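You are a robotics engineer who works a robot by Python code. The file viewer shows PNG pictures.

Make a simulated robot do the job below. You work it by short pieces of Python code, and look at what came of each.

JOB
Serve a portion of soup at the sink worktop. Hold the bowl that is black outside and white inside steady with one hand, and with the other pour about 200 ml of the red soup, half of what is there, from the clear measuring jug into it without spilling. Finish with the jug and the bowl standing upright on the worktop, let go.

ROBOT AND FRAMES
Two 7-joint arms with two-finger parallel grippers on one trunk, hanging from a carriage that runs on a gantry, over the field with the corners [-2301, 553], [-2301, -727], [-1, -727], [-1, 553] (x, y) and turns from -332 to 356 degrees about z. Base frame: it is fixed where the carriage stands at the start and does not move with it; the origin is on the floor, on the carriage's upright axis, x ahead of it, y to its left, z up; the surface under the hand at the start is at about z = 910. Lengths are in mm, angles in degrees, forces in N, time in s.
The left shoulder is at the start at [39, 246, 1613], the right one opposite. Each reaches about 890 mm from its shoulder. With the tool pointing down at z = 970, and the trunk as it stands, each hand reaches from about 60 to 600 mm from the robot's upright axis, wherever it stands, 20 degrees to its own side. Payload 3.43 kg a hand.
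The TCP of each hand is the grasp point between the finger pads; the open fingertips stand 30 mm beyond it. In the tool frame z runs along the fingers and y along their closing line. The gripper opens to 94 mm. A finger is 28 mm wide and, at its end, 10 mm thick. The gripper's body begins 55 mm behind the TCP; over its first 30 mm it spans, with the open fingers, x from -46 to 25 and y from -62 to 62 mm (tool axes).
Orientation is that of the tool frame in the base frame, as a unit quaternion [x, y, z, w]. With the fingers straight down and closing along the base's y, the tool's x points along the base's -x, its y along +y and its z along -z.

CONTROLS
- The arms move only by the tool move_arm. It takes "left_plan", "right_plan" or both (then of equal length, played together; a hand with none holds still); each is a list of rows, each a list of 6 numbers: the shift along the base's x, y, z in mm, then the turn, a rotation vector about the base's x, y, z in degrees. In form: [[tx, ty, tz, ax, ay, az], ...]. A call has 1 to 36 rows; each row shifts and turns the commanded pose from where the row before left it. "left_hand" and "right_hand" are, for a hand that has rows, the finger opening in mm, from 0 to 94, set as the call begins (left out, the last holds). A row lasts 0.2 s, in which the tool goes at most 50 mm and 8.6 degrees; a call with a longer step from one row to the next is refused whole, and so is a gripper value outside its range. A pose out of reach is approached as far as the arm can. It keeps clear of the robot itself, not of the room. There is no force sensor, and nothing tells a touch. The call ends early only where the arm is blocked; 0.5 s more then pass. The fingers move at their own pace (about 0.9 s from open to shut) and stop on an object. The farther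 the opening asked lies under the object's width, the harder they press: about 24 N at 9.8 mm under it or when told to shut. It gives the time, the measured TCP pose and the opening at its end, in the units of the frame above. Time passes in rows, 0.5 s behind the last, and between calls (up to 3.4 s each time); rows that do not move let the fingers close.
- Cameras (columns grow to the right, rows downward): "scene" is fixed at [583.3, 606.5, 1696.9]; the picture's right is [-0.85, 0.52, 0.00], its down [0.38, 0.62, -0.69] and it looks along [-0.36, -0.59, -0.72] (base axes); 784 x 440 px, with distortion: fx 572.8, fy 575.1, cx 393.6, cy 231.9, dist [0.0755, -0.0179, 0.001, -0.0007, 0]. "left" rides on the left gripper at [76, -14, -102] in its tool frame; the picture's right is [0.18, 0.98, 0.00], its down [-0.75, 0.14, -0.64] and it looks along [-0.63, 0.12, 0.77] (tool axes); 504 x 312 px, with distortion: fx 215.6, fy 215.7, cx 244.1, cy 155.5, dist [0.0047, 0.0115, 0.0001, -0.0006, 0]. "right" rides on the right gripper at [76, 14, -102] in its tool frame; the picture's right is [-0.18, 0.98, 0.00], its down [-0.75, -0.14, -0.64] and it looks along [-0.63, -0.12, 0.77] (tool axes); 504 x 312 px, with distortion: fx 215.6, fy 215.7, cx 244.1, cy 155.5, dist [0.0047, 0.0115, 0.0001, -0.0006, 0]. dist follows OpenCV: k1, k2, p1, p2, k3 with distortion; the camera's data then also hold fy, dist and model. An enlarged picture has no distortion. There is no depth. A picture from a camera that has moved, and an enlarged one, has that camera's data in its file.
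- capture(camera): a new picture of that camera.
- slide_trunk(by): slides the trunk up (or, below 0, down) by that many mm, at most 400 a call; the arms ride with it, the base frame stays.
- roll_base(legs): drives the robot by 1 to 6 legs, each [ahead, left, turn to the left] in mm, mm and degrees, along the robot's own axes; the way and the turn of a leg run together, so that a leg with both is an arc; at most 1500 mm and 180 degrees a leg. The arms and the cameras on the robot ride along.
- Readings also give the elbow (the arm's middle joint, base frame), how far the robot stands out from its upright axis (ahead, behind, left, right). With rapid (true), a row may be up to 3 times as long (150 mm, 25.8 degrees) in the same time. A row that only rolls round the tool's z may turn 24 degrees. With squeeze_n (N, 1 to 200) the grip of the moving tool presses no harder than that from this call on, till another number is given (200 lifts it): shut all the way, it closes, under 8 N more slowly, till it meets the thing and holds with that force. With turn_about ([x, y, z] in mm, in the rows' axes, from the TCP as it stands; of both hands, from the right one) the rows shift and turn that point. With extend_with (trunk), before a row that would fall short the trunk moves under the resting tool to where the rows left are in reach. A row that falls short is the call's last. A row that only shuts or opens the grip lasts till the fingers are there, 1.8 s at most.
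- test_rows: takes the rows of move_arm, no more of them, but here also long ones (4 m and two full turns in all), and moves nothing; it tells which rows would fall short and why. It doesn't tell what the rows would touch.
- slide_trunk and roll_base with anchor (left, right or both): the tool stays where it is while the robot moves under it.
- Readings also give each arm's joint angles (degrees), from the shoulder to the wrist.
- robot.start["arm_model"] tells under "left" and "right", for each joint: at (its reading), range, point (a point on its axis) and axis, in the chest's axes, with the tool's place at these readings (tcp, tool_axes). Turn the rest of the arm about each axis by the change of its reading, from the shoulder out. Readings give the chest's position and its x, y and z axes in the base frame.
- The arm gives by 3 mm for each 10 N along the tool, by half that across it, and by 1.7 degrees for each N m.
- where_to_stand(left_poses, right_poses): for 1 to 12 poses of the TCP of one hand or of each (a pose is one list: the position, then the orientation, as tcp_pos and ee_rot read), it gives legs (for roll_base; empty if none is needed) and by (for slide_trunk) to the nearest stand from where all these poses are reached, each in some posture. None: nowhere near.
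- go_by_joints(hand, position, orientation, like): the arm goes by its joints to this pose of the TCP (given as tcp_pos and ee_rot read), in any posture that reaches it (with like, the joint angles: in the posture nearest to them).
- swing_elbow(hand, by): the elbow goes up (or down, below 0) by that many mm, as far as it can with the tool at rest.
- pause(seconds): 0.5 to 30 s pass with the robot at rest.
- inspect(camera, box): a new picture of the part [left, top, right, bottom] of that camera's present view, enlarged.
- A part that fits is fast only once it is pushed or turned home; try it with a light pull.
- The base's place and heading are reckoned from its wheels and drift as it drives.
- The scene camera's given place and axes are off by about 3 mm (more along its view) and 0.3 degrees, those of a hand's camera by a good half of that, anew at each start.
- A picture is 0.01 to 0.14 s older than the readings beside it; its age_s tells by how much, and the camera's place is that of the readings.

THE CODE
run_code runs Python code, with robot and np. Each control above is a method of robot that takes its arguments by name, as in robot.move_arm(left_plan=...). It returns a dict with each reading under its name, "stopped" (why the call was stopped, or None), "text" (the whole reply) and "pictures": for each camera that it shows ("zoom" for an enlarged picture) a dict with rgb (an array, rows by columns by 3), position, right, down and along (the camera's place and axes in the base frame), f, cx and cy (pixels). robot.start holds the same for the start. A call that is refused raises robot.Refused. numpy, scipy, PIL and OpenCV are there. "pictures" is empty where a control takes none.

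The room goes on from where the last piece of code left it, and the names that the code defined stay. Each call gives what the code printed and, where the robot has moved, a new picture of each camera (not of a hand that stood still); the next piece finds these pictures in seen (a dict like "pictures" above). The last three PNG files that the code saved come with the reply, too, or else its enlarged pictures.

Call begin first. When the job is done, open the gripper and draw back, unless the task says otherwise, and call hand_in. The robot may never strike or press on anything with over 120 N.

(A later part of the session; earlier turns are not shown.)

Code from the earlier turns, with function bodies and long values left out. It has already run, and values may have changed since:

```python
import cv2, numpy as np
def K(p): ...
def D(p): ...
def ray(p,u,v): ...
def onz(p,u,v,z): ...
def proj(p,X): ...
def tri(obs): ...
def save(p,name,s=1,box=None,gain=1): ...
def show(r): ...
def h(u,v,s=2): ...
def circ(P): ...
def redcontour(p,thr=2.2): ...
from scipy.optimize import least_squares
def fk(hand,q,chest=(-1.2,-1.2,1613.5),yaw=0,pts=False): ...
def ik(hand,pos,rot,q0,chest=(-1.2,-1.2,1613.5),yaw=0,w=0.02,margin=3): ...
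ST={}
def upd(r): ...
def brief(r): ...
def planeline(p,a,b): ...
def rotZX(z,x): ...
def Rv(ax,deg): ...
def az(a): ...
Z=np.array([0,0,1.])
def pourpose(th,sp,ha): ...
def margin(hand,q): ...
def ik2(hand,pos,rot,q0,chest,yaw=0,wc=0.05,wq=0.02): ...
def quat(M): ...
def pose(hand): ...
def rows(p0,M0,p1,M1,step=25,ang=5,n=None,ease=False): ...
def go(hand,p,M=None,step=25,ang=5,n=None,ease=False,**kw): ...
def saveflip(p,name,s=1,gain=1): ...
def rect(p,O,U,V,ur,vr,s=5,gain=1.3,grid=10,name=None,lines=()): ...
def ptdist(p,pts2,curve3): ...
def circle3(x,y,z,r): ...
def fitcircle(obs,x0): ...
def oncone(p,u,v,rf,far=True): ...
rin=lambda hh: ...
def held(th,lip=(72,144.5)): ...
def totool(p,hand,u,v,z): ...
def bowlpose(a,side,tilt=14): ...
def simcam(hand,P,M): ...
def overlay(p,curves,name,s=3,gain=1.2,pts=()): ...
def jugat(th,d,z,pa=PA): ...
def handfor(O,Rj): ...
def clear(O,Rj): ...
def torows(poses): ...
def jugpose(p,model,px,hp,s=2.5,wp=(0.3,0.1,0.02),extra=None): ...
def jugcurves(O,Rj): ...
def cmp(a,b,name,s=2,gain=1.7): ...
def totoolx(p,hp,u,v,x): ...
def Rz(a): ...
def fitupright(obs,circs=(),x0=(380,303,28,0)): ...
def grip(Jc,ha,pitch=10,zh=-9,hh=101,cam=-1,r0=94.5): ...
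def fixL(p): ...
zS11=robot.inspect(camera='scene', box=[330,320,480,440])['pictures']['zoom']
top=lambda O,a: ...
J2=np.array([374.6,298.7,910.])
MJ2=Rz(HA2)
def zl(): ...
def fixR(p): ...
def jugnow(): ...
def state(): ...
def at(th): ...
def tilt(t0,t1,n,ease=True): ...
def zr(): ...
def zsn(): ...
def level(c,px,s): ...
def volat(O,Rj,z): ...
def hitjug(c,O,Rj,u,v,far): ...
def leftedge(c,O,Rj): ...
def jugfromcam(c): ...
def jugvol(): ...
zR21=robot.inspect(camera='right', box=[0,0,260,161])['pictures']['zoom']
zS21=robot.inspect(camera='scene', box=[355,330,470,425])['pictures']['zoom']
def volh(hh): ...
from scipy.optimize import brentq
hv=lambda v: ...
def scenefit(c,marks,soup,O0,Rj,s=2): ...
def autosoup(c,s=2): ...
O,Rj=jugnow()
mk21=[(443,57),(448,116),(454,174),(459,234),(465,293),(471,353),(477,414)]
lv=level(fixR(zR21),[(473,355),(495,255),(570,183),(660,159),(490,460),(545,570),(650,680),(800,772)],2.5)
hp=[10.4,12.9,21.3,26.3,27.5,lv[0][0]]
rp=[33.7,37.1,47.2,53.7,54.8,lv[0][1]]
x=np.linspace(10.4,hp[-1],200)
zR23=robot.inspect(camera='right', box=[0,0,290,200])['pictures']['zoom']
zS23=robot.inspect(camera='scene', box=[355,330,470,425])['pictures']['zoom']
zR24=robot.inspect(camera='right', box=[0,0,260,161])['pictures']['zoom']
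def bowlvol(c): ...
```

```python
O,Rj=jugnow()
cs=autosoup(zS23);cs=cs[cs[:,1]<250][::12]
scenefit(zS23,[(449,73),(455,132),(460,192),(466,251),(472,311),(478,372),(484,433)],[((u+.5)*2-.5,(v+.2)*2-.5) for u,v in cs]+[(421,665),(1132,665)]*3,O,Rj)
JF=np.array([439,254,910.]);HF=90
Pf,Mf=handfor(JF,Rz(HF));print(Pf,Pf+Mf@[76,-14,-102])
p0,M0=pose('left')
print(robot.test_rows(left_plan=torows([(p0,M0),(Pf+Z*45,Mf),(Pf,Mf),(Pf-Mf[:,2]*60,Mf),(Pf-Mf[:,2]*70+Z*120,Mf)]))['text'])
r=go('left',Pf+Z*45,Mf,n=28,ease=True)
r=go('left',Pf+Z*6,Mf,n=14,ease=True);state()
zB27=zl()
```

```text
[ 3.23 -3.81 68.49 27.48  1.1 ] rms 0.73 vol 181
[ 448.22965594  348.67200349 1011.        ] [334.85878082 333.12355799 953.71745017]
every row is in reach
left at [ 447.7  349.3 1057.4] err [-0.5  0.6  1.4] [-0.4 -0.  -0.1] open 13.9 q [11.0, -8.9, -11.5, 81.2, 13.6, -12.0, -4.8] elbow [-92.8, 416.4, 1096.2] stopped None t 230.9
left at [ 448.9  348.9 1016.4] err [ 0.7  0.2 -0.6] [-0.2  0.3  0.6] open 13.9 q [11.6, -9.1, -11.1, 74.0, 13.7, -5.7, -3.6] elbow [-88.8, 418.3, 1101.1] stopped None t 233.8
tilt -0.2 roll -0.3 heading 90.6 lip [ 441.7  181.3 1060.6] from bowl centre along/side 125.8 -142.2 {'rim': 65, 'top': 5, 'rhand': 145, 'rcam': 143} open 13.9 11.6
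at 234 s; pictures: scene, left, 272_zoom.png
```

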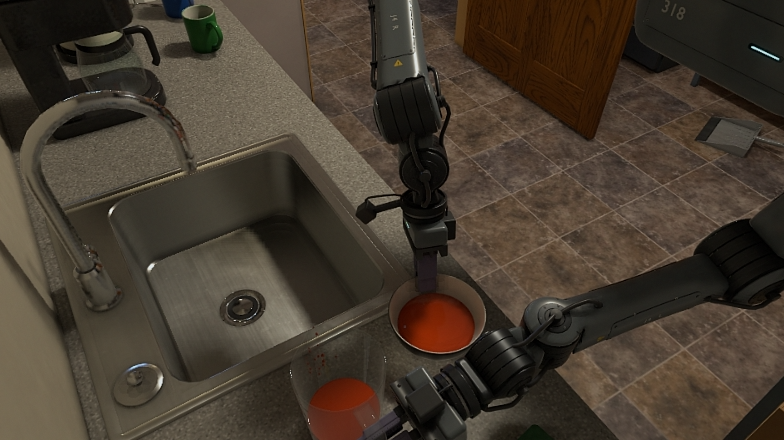

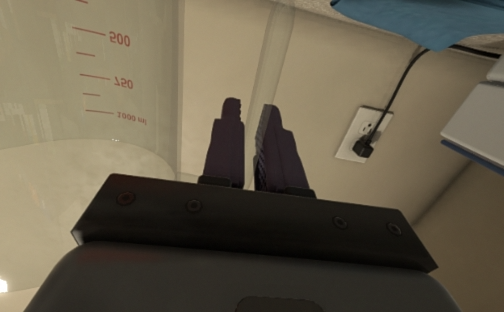

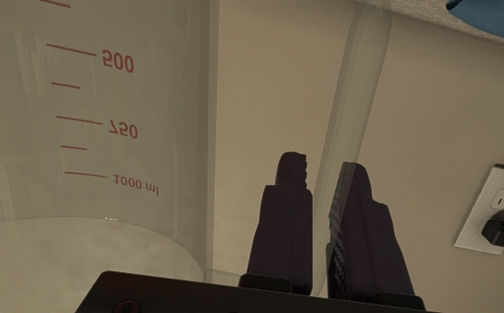

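```python
r=upd(robot.move_arm(left_plan=[[0,0,-0.8,0,0,0]]*8));print(r['left_tcp_pos'],r['left_ee_rot'],r['left_opening']);state()
zB28=zl();cmp(zB27,zB28,'a.png',2.5,1.5)
zS24=robot.inspect(camera='scene', box=[280,320,480,440])['pictures']['zoom']
```

```text
[449.8, 348.3, 1010.9] [-0.015, 0.764, -0.017, 0.644] 13.9
tilt -0.6 roll -0.1 heading 90.3 lip [ 441.5  181.  1056.1] from bowl centre along/side 125.5 -142.3 {'rim': 65, 'top': 0, 'rhand': 144, 'rcam': 143} open 13.9 11.6
at 236 s; pictures: scene, left, a.png
```

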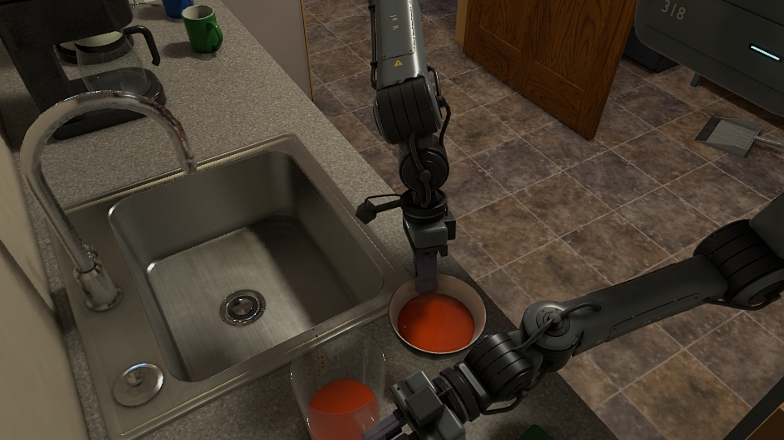

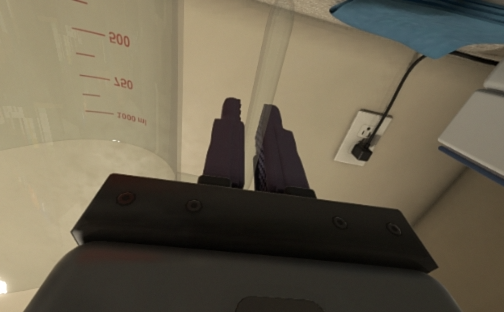

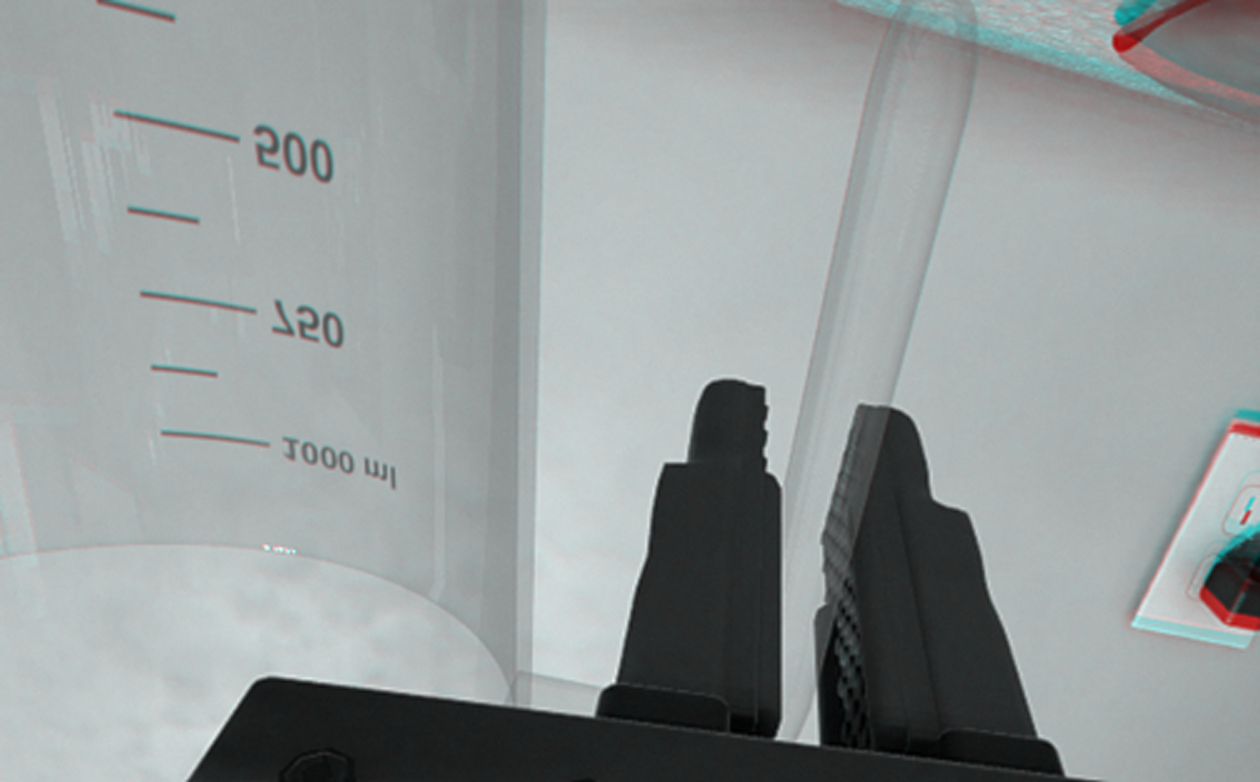

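```python
r=upd(robot.move_arm(left_plan=[[0]*6]*5,left_hand=26));print(r['left_opening'],r['left_tcp_pos'])
zB29=zl();cmp(zB28,zB29,'a.png',2,1.5)
P,M=pose('left')
r=go('left',P-M[:,2]*66,M,n=14,ease=True)
zS25=robot.inspect(camera='scene', box=[280,320,480,440])['pictures']['zoom'];cmp(zS24,zS25,'b.png',1.7,1.8)
zB30=robot.inspect(camera='left', box=[40,0,300,160])['pictures']['zoom'];save(zB30,'c.png',2.5,gain=1.5)
```

```text
25.9 [449.3, 348.1, 1007.3]
left at [ 383.   347.1 1019.2] err [-1.3 -1.4  0.7] [0.1 0.1 0.1] open 25.9 q [0.2, -8.2, -13.4, 88.0, 14.5, -7.9, -5.3] elbow [-155.9, 420.8, 1086.8] stopped None t 240.1
at 240 s; pictures: scene, left, a.png, b.png, c.png
```

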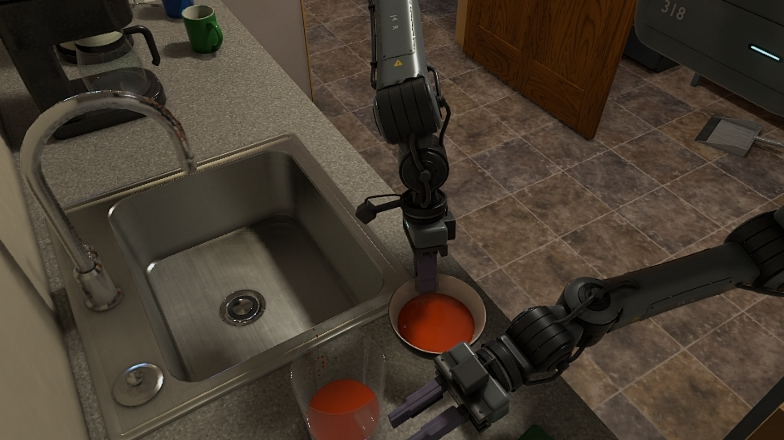

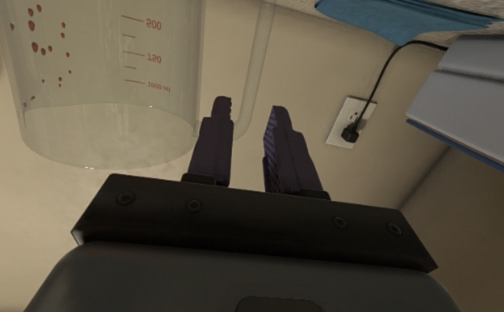

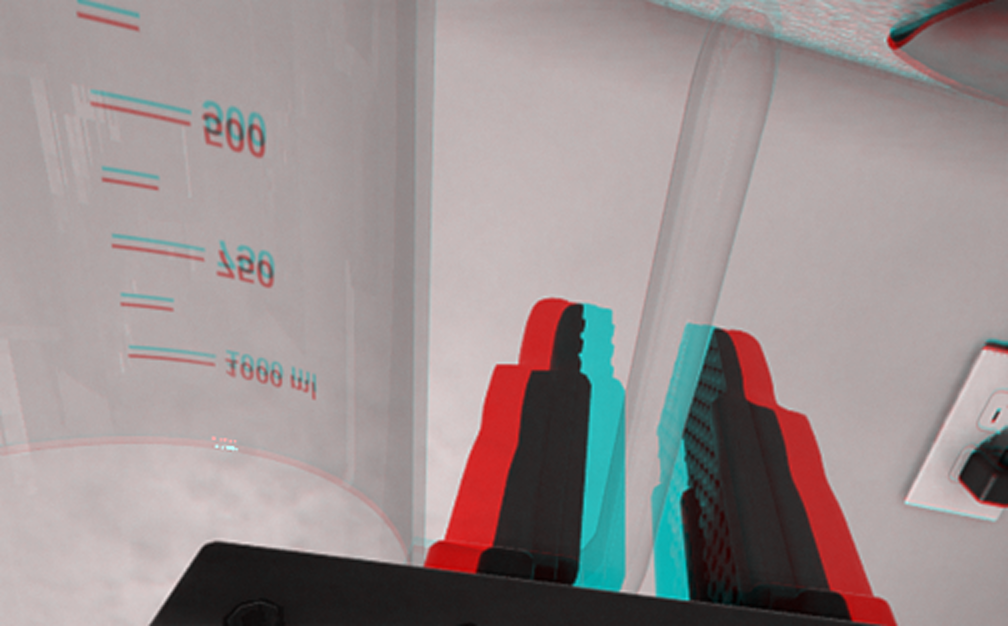

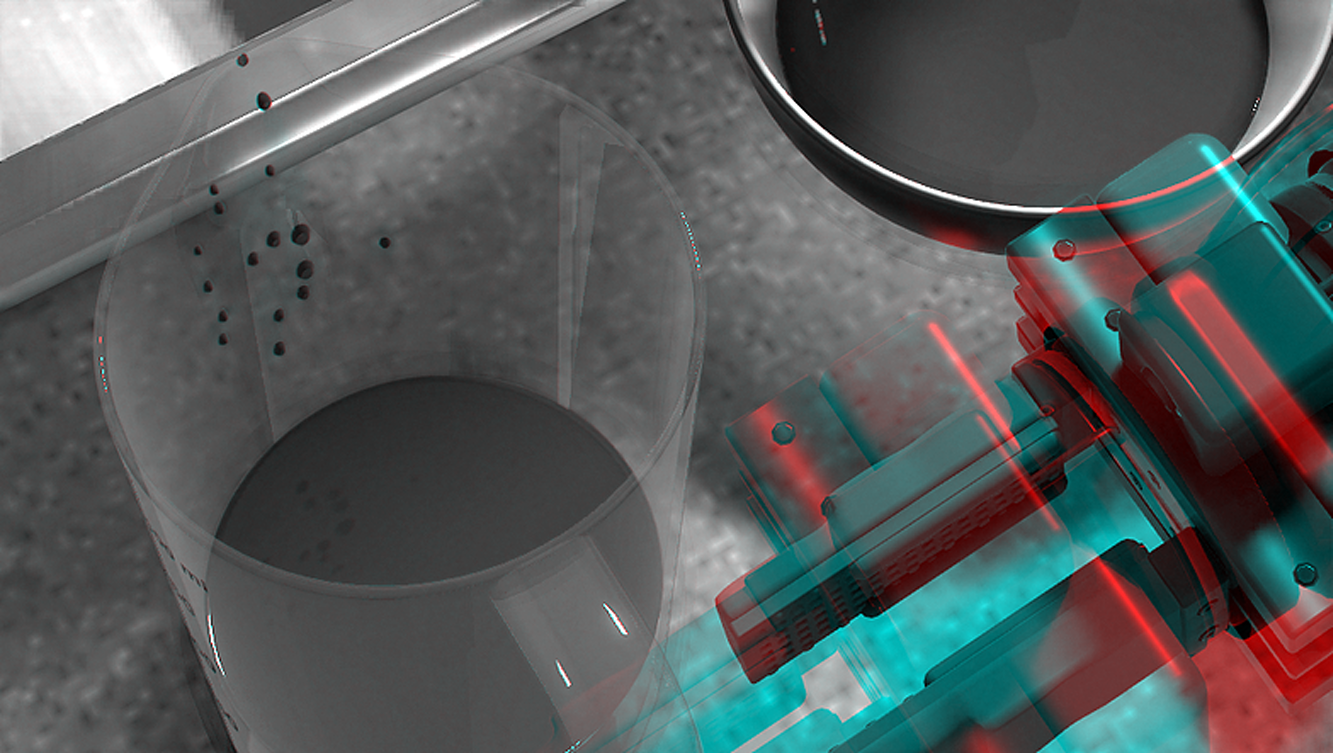

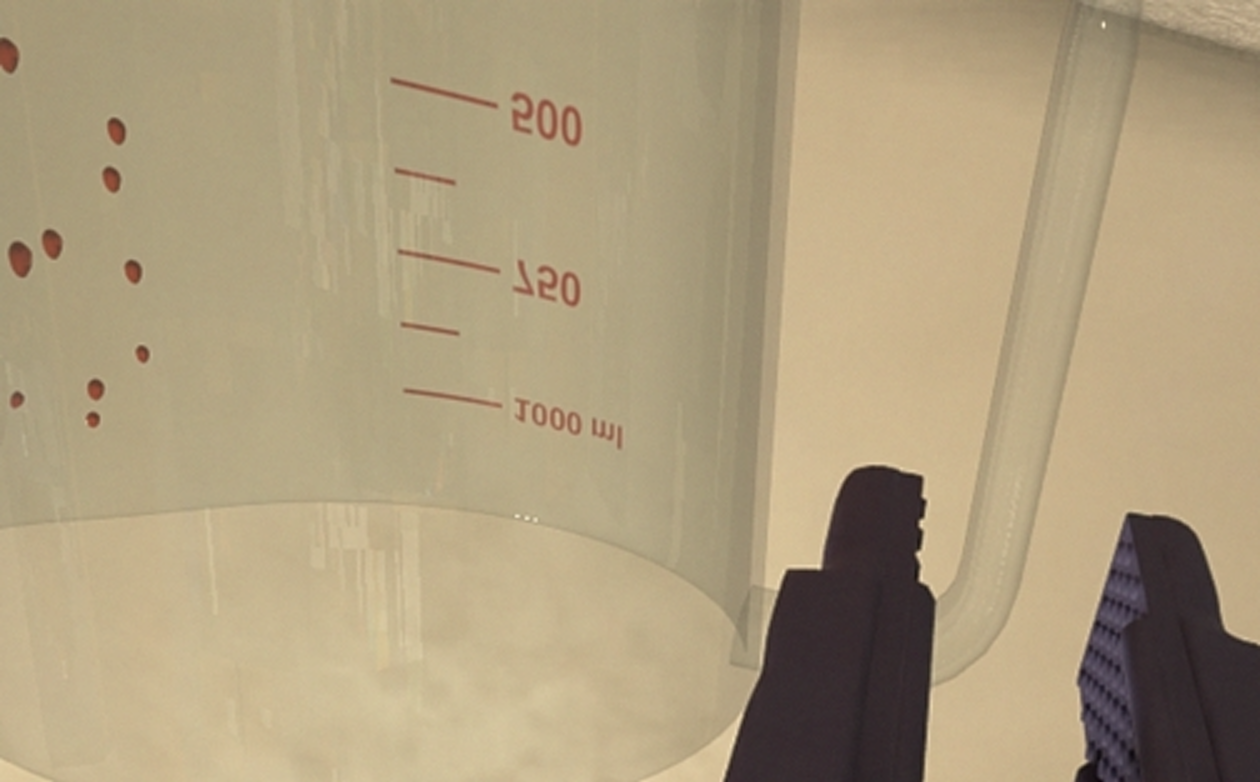

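```python
P,M=pose('left')
r=go('left',P+np.array([-10,10,90]),M,n=8,ease=True)
zS26=robot.inspect(camera='scene', box=[370,245,500,365])['pictures']['zoom']
r=upd(robot.move_arm(right_plan=[[0]*6]*5,right_hand=26));print(r['right_opening'])
Pr,Mr=pose('right')
r=go('right',Pr-Mr[:,2]*45,Mr,n=9,ease=True)
r=go('right',Pr-Mr[:,2]*45+np.array([-10,-60,110]),Mr,n=8,ease=True,right_hand=94,squeeze_n=200)
zS27=robot.inspect(camera='scene', box=[370,245,500,365])['pictures']['zoom'];cmp(zS26,zS27,'a.png',1.4,1.6)
```

```text
left at [ 374.6  358.2 1108.9] err [ 1.6  1.1 -0.3] [-0.1 -0.  -0.2] open 25.9 q [-1.2, -8.4, -14.5, 103.8, 16.5, -21.8, -9.8] elbow [-162.9, 417.4, 1083.9] stopped None t 242.0
25.6
right at [ 223.1  119.6 1028.7] err [ 0.7 -0.4 -0.6] [0. 0. 0.] open 25.6 q [77.6, 37.0, -97.9, 104.9, -63.2, -12.1, -6.2] elbow [92.0, -198.1, 1352.0] stopped None t 245.7
right at [ 210.8   60.2 1142.2] err [-1.6  0.2  2.9] [ 0.1 -0.   0. ] open 93.9 q [89.5, 48.9, -94.7, 117.0, -71.6, -1.9, -2.6] elbow [57.6, -251.2, 1423.0] stopped None t 250.0
at 250 s; pictures: scene, right, left, a.png
```

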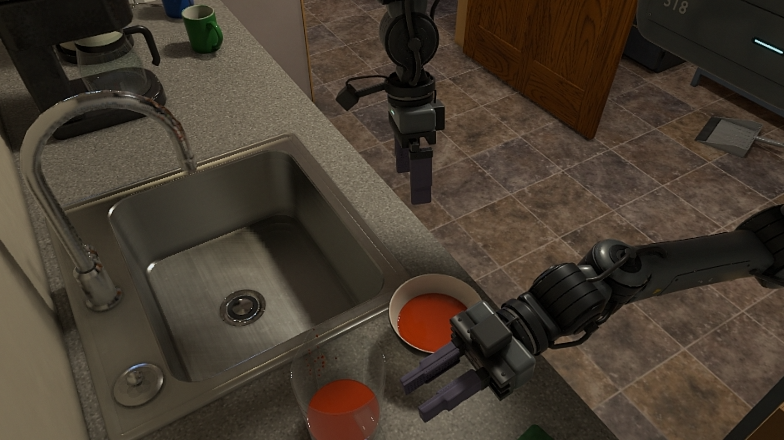

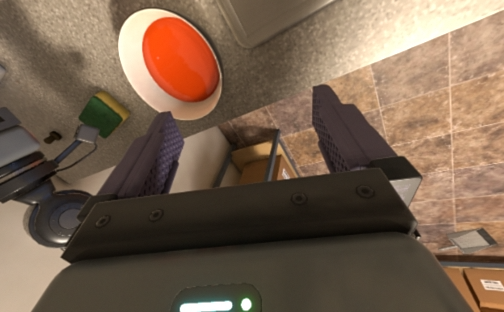

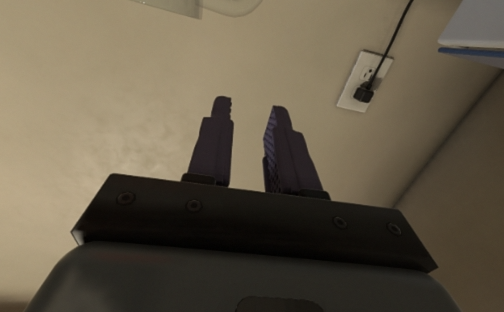

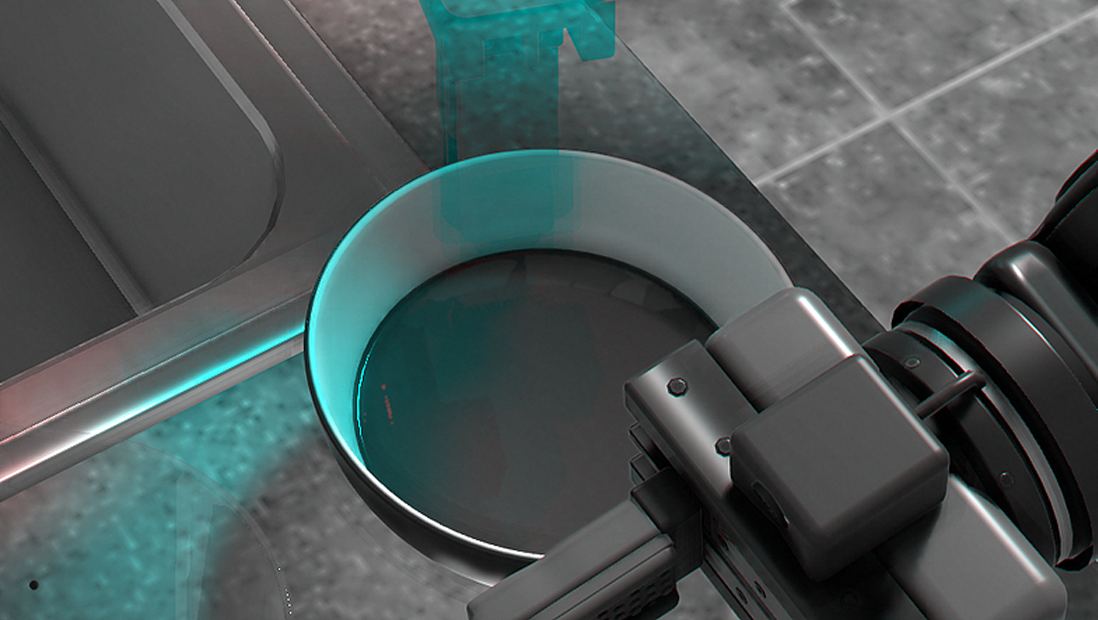

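```python
P,M=pose('left');tgt=np.array([340,500,1190.])
t=robot.test_rows(left_plan=rows(P,M,tgt,M,n=1));print(t['text'])
if 'every row' in t['text']:
    r=go('left',tgt,M,n=10,ease=True,left_hand=94)
r=upd(robot.pause(seconds=2));brief(r)
zF=robot.inspect(camera='scene', box=[280,255,560,440])['pictures']['zoom'];save(zF,'a.png',2,gain=1.7)
zF2=robot.inspect(camera='right', box=[0,0,260,161])['pictures']['zoom'];save(zF2,'b.png',2.5,gain=1.1)
```

```text
every row is in reach
left at [ 340.5  500.8 1188.2] err [ 0.5  0.8 -1.8] [-0.   0.1 -0. ] open 93.5 q [-5.2, 6.1, 2.2, 120.8, -3.6, -35.3, 10.6] elbow [-186.0, 514.9, 1089.2] stopped None t 252.4
stopped : None | time_s : 254.4 | left_tcp_pos : [340.6, 500.9, 1188.3] | left_ee_rot : [-0.015, 0.764, -0.017, 0.644] | left_opening : 93.5 | left_joint angles : [-5.1, 6.1, 2.2, 120.8, -3.6, -35.3, 10.5] | left_elbow : [-186.4, 511.1, 1091.2] | right_tcp_pos : [211.2, 61.0, 1140.4] | right_ee_rot : [0.977, -0.172, 0.021, -0.121] | right_opening : 93.9 | right_joint angles : [89.3, 48.9, -94.8, 116.9, -71.4, -2.1, -2.7] | right_elbow : [58.7, -251.0, 1422.1] | trunk travel left (down, up) : [-583.0, 198.0] | robot x, y, heading : [-229.0, 230.2, 0.2] | stands out : [599.0, 94.0, 336.0, 550.0] | chest position : [-226.1, 229.7, 1429.6] |
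at 254 s; pictures: scene, left, a.png, b.png
```

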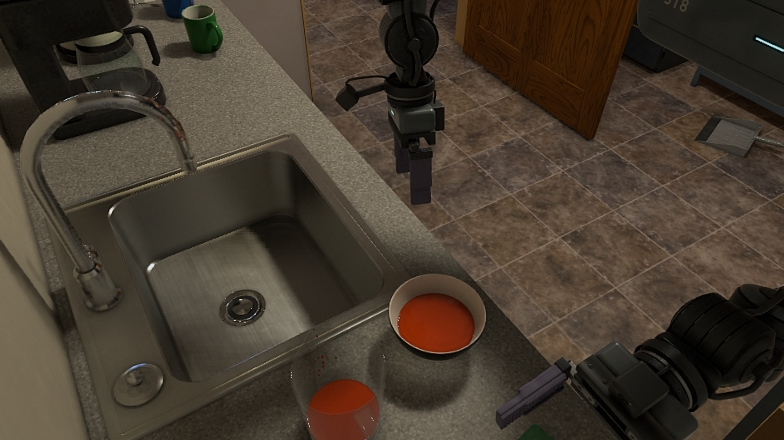

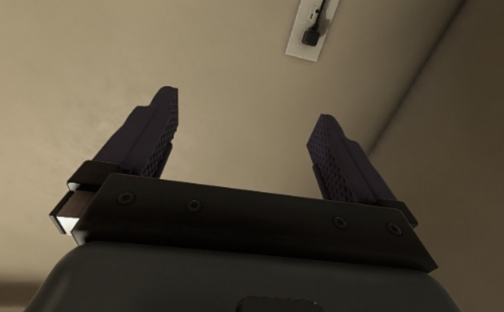

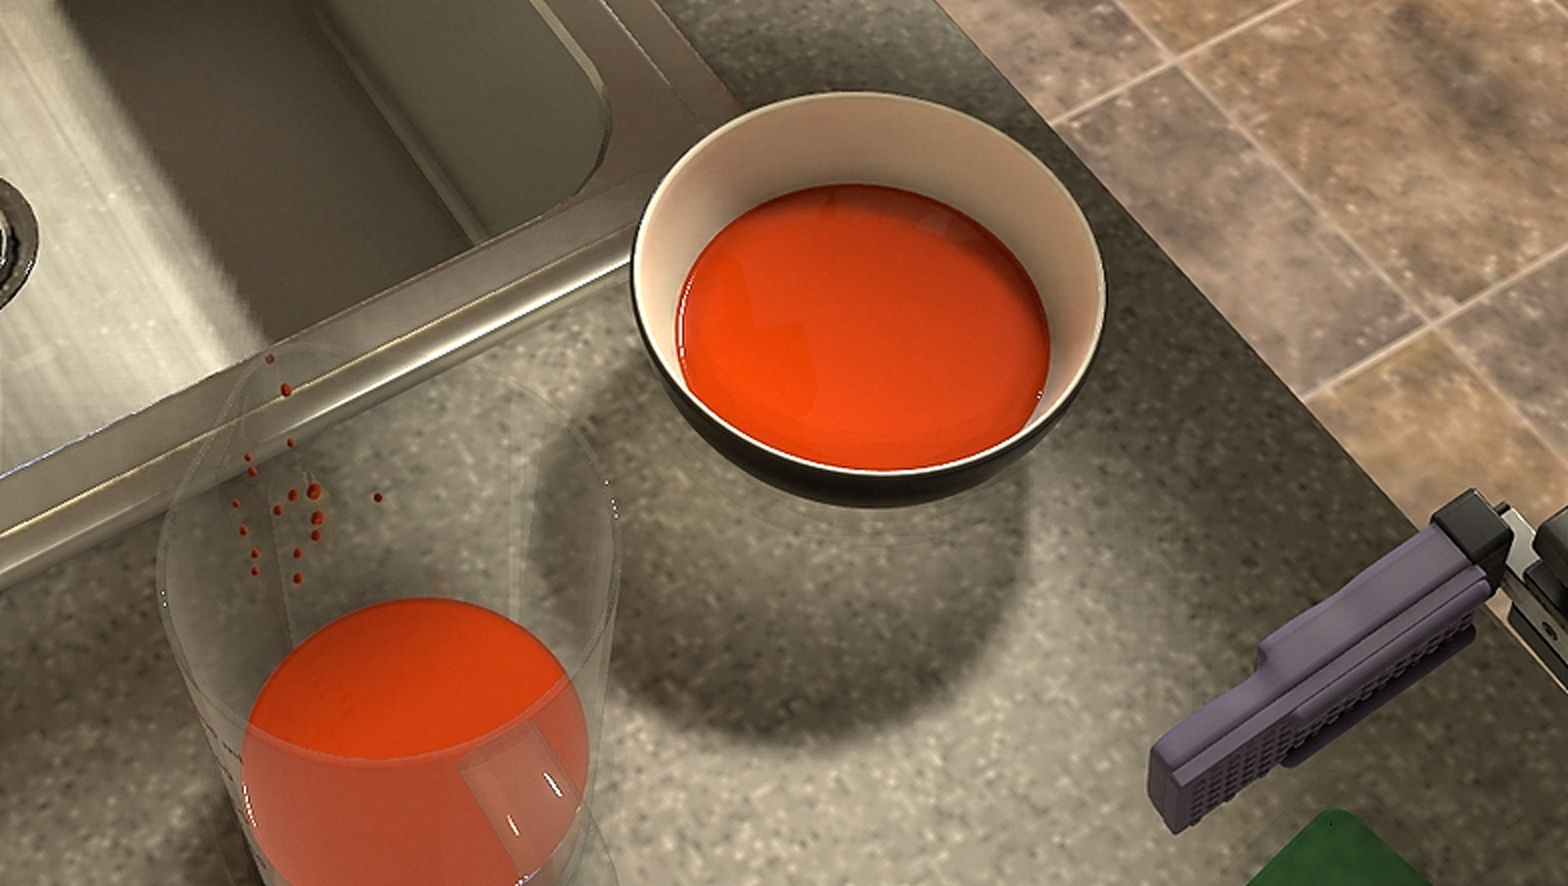

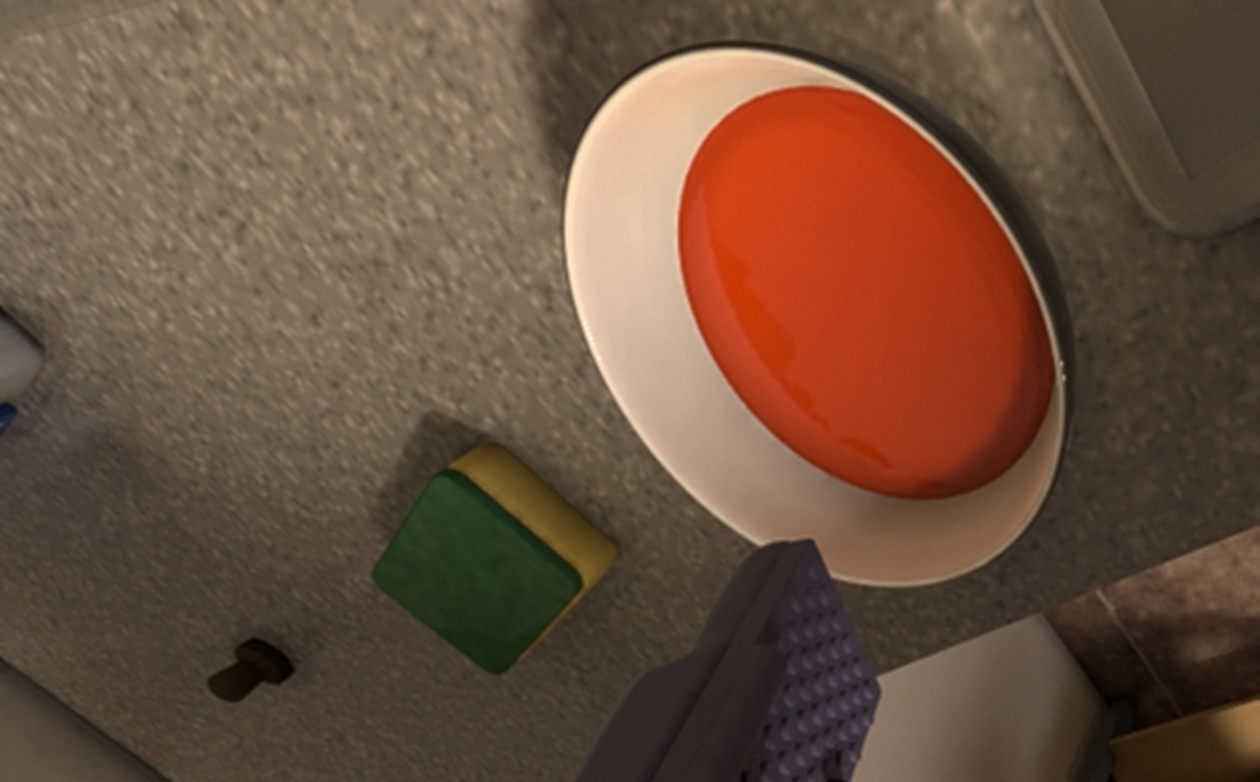

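Request:
hand_in()

```text
Handed in.
```

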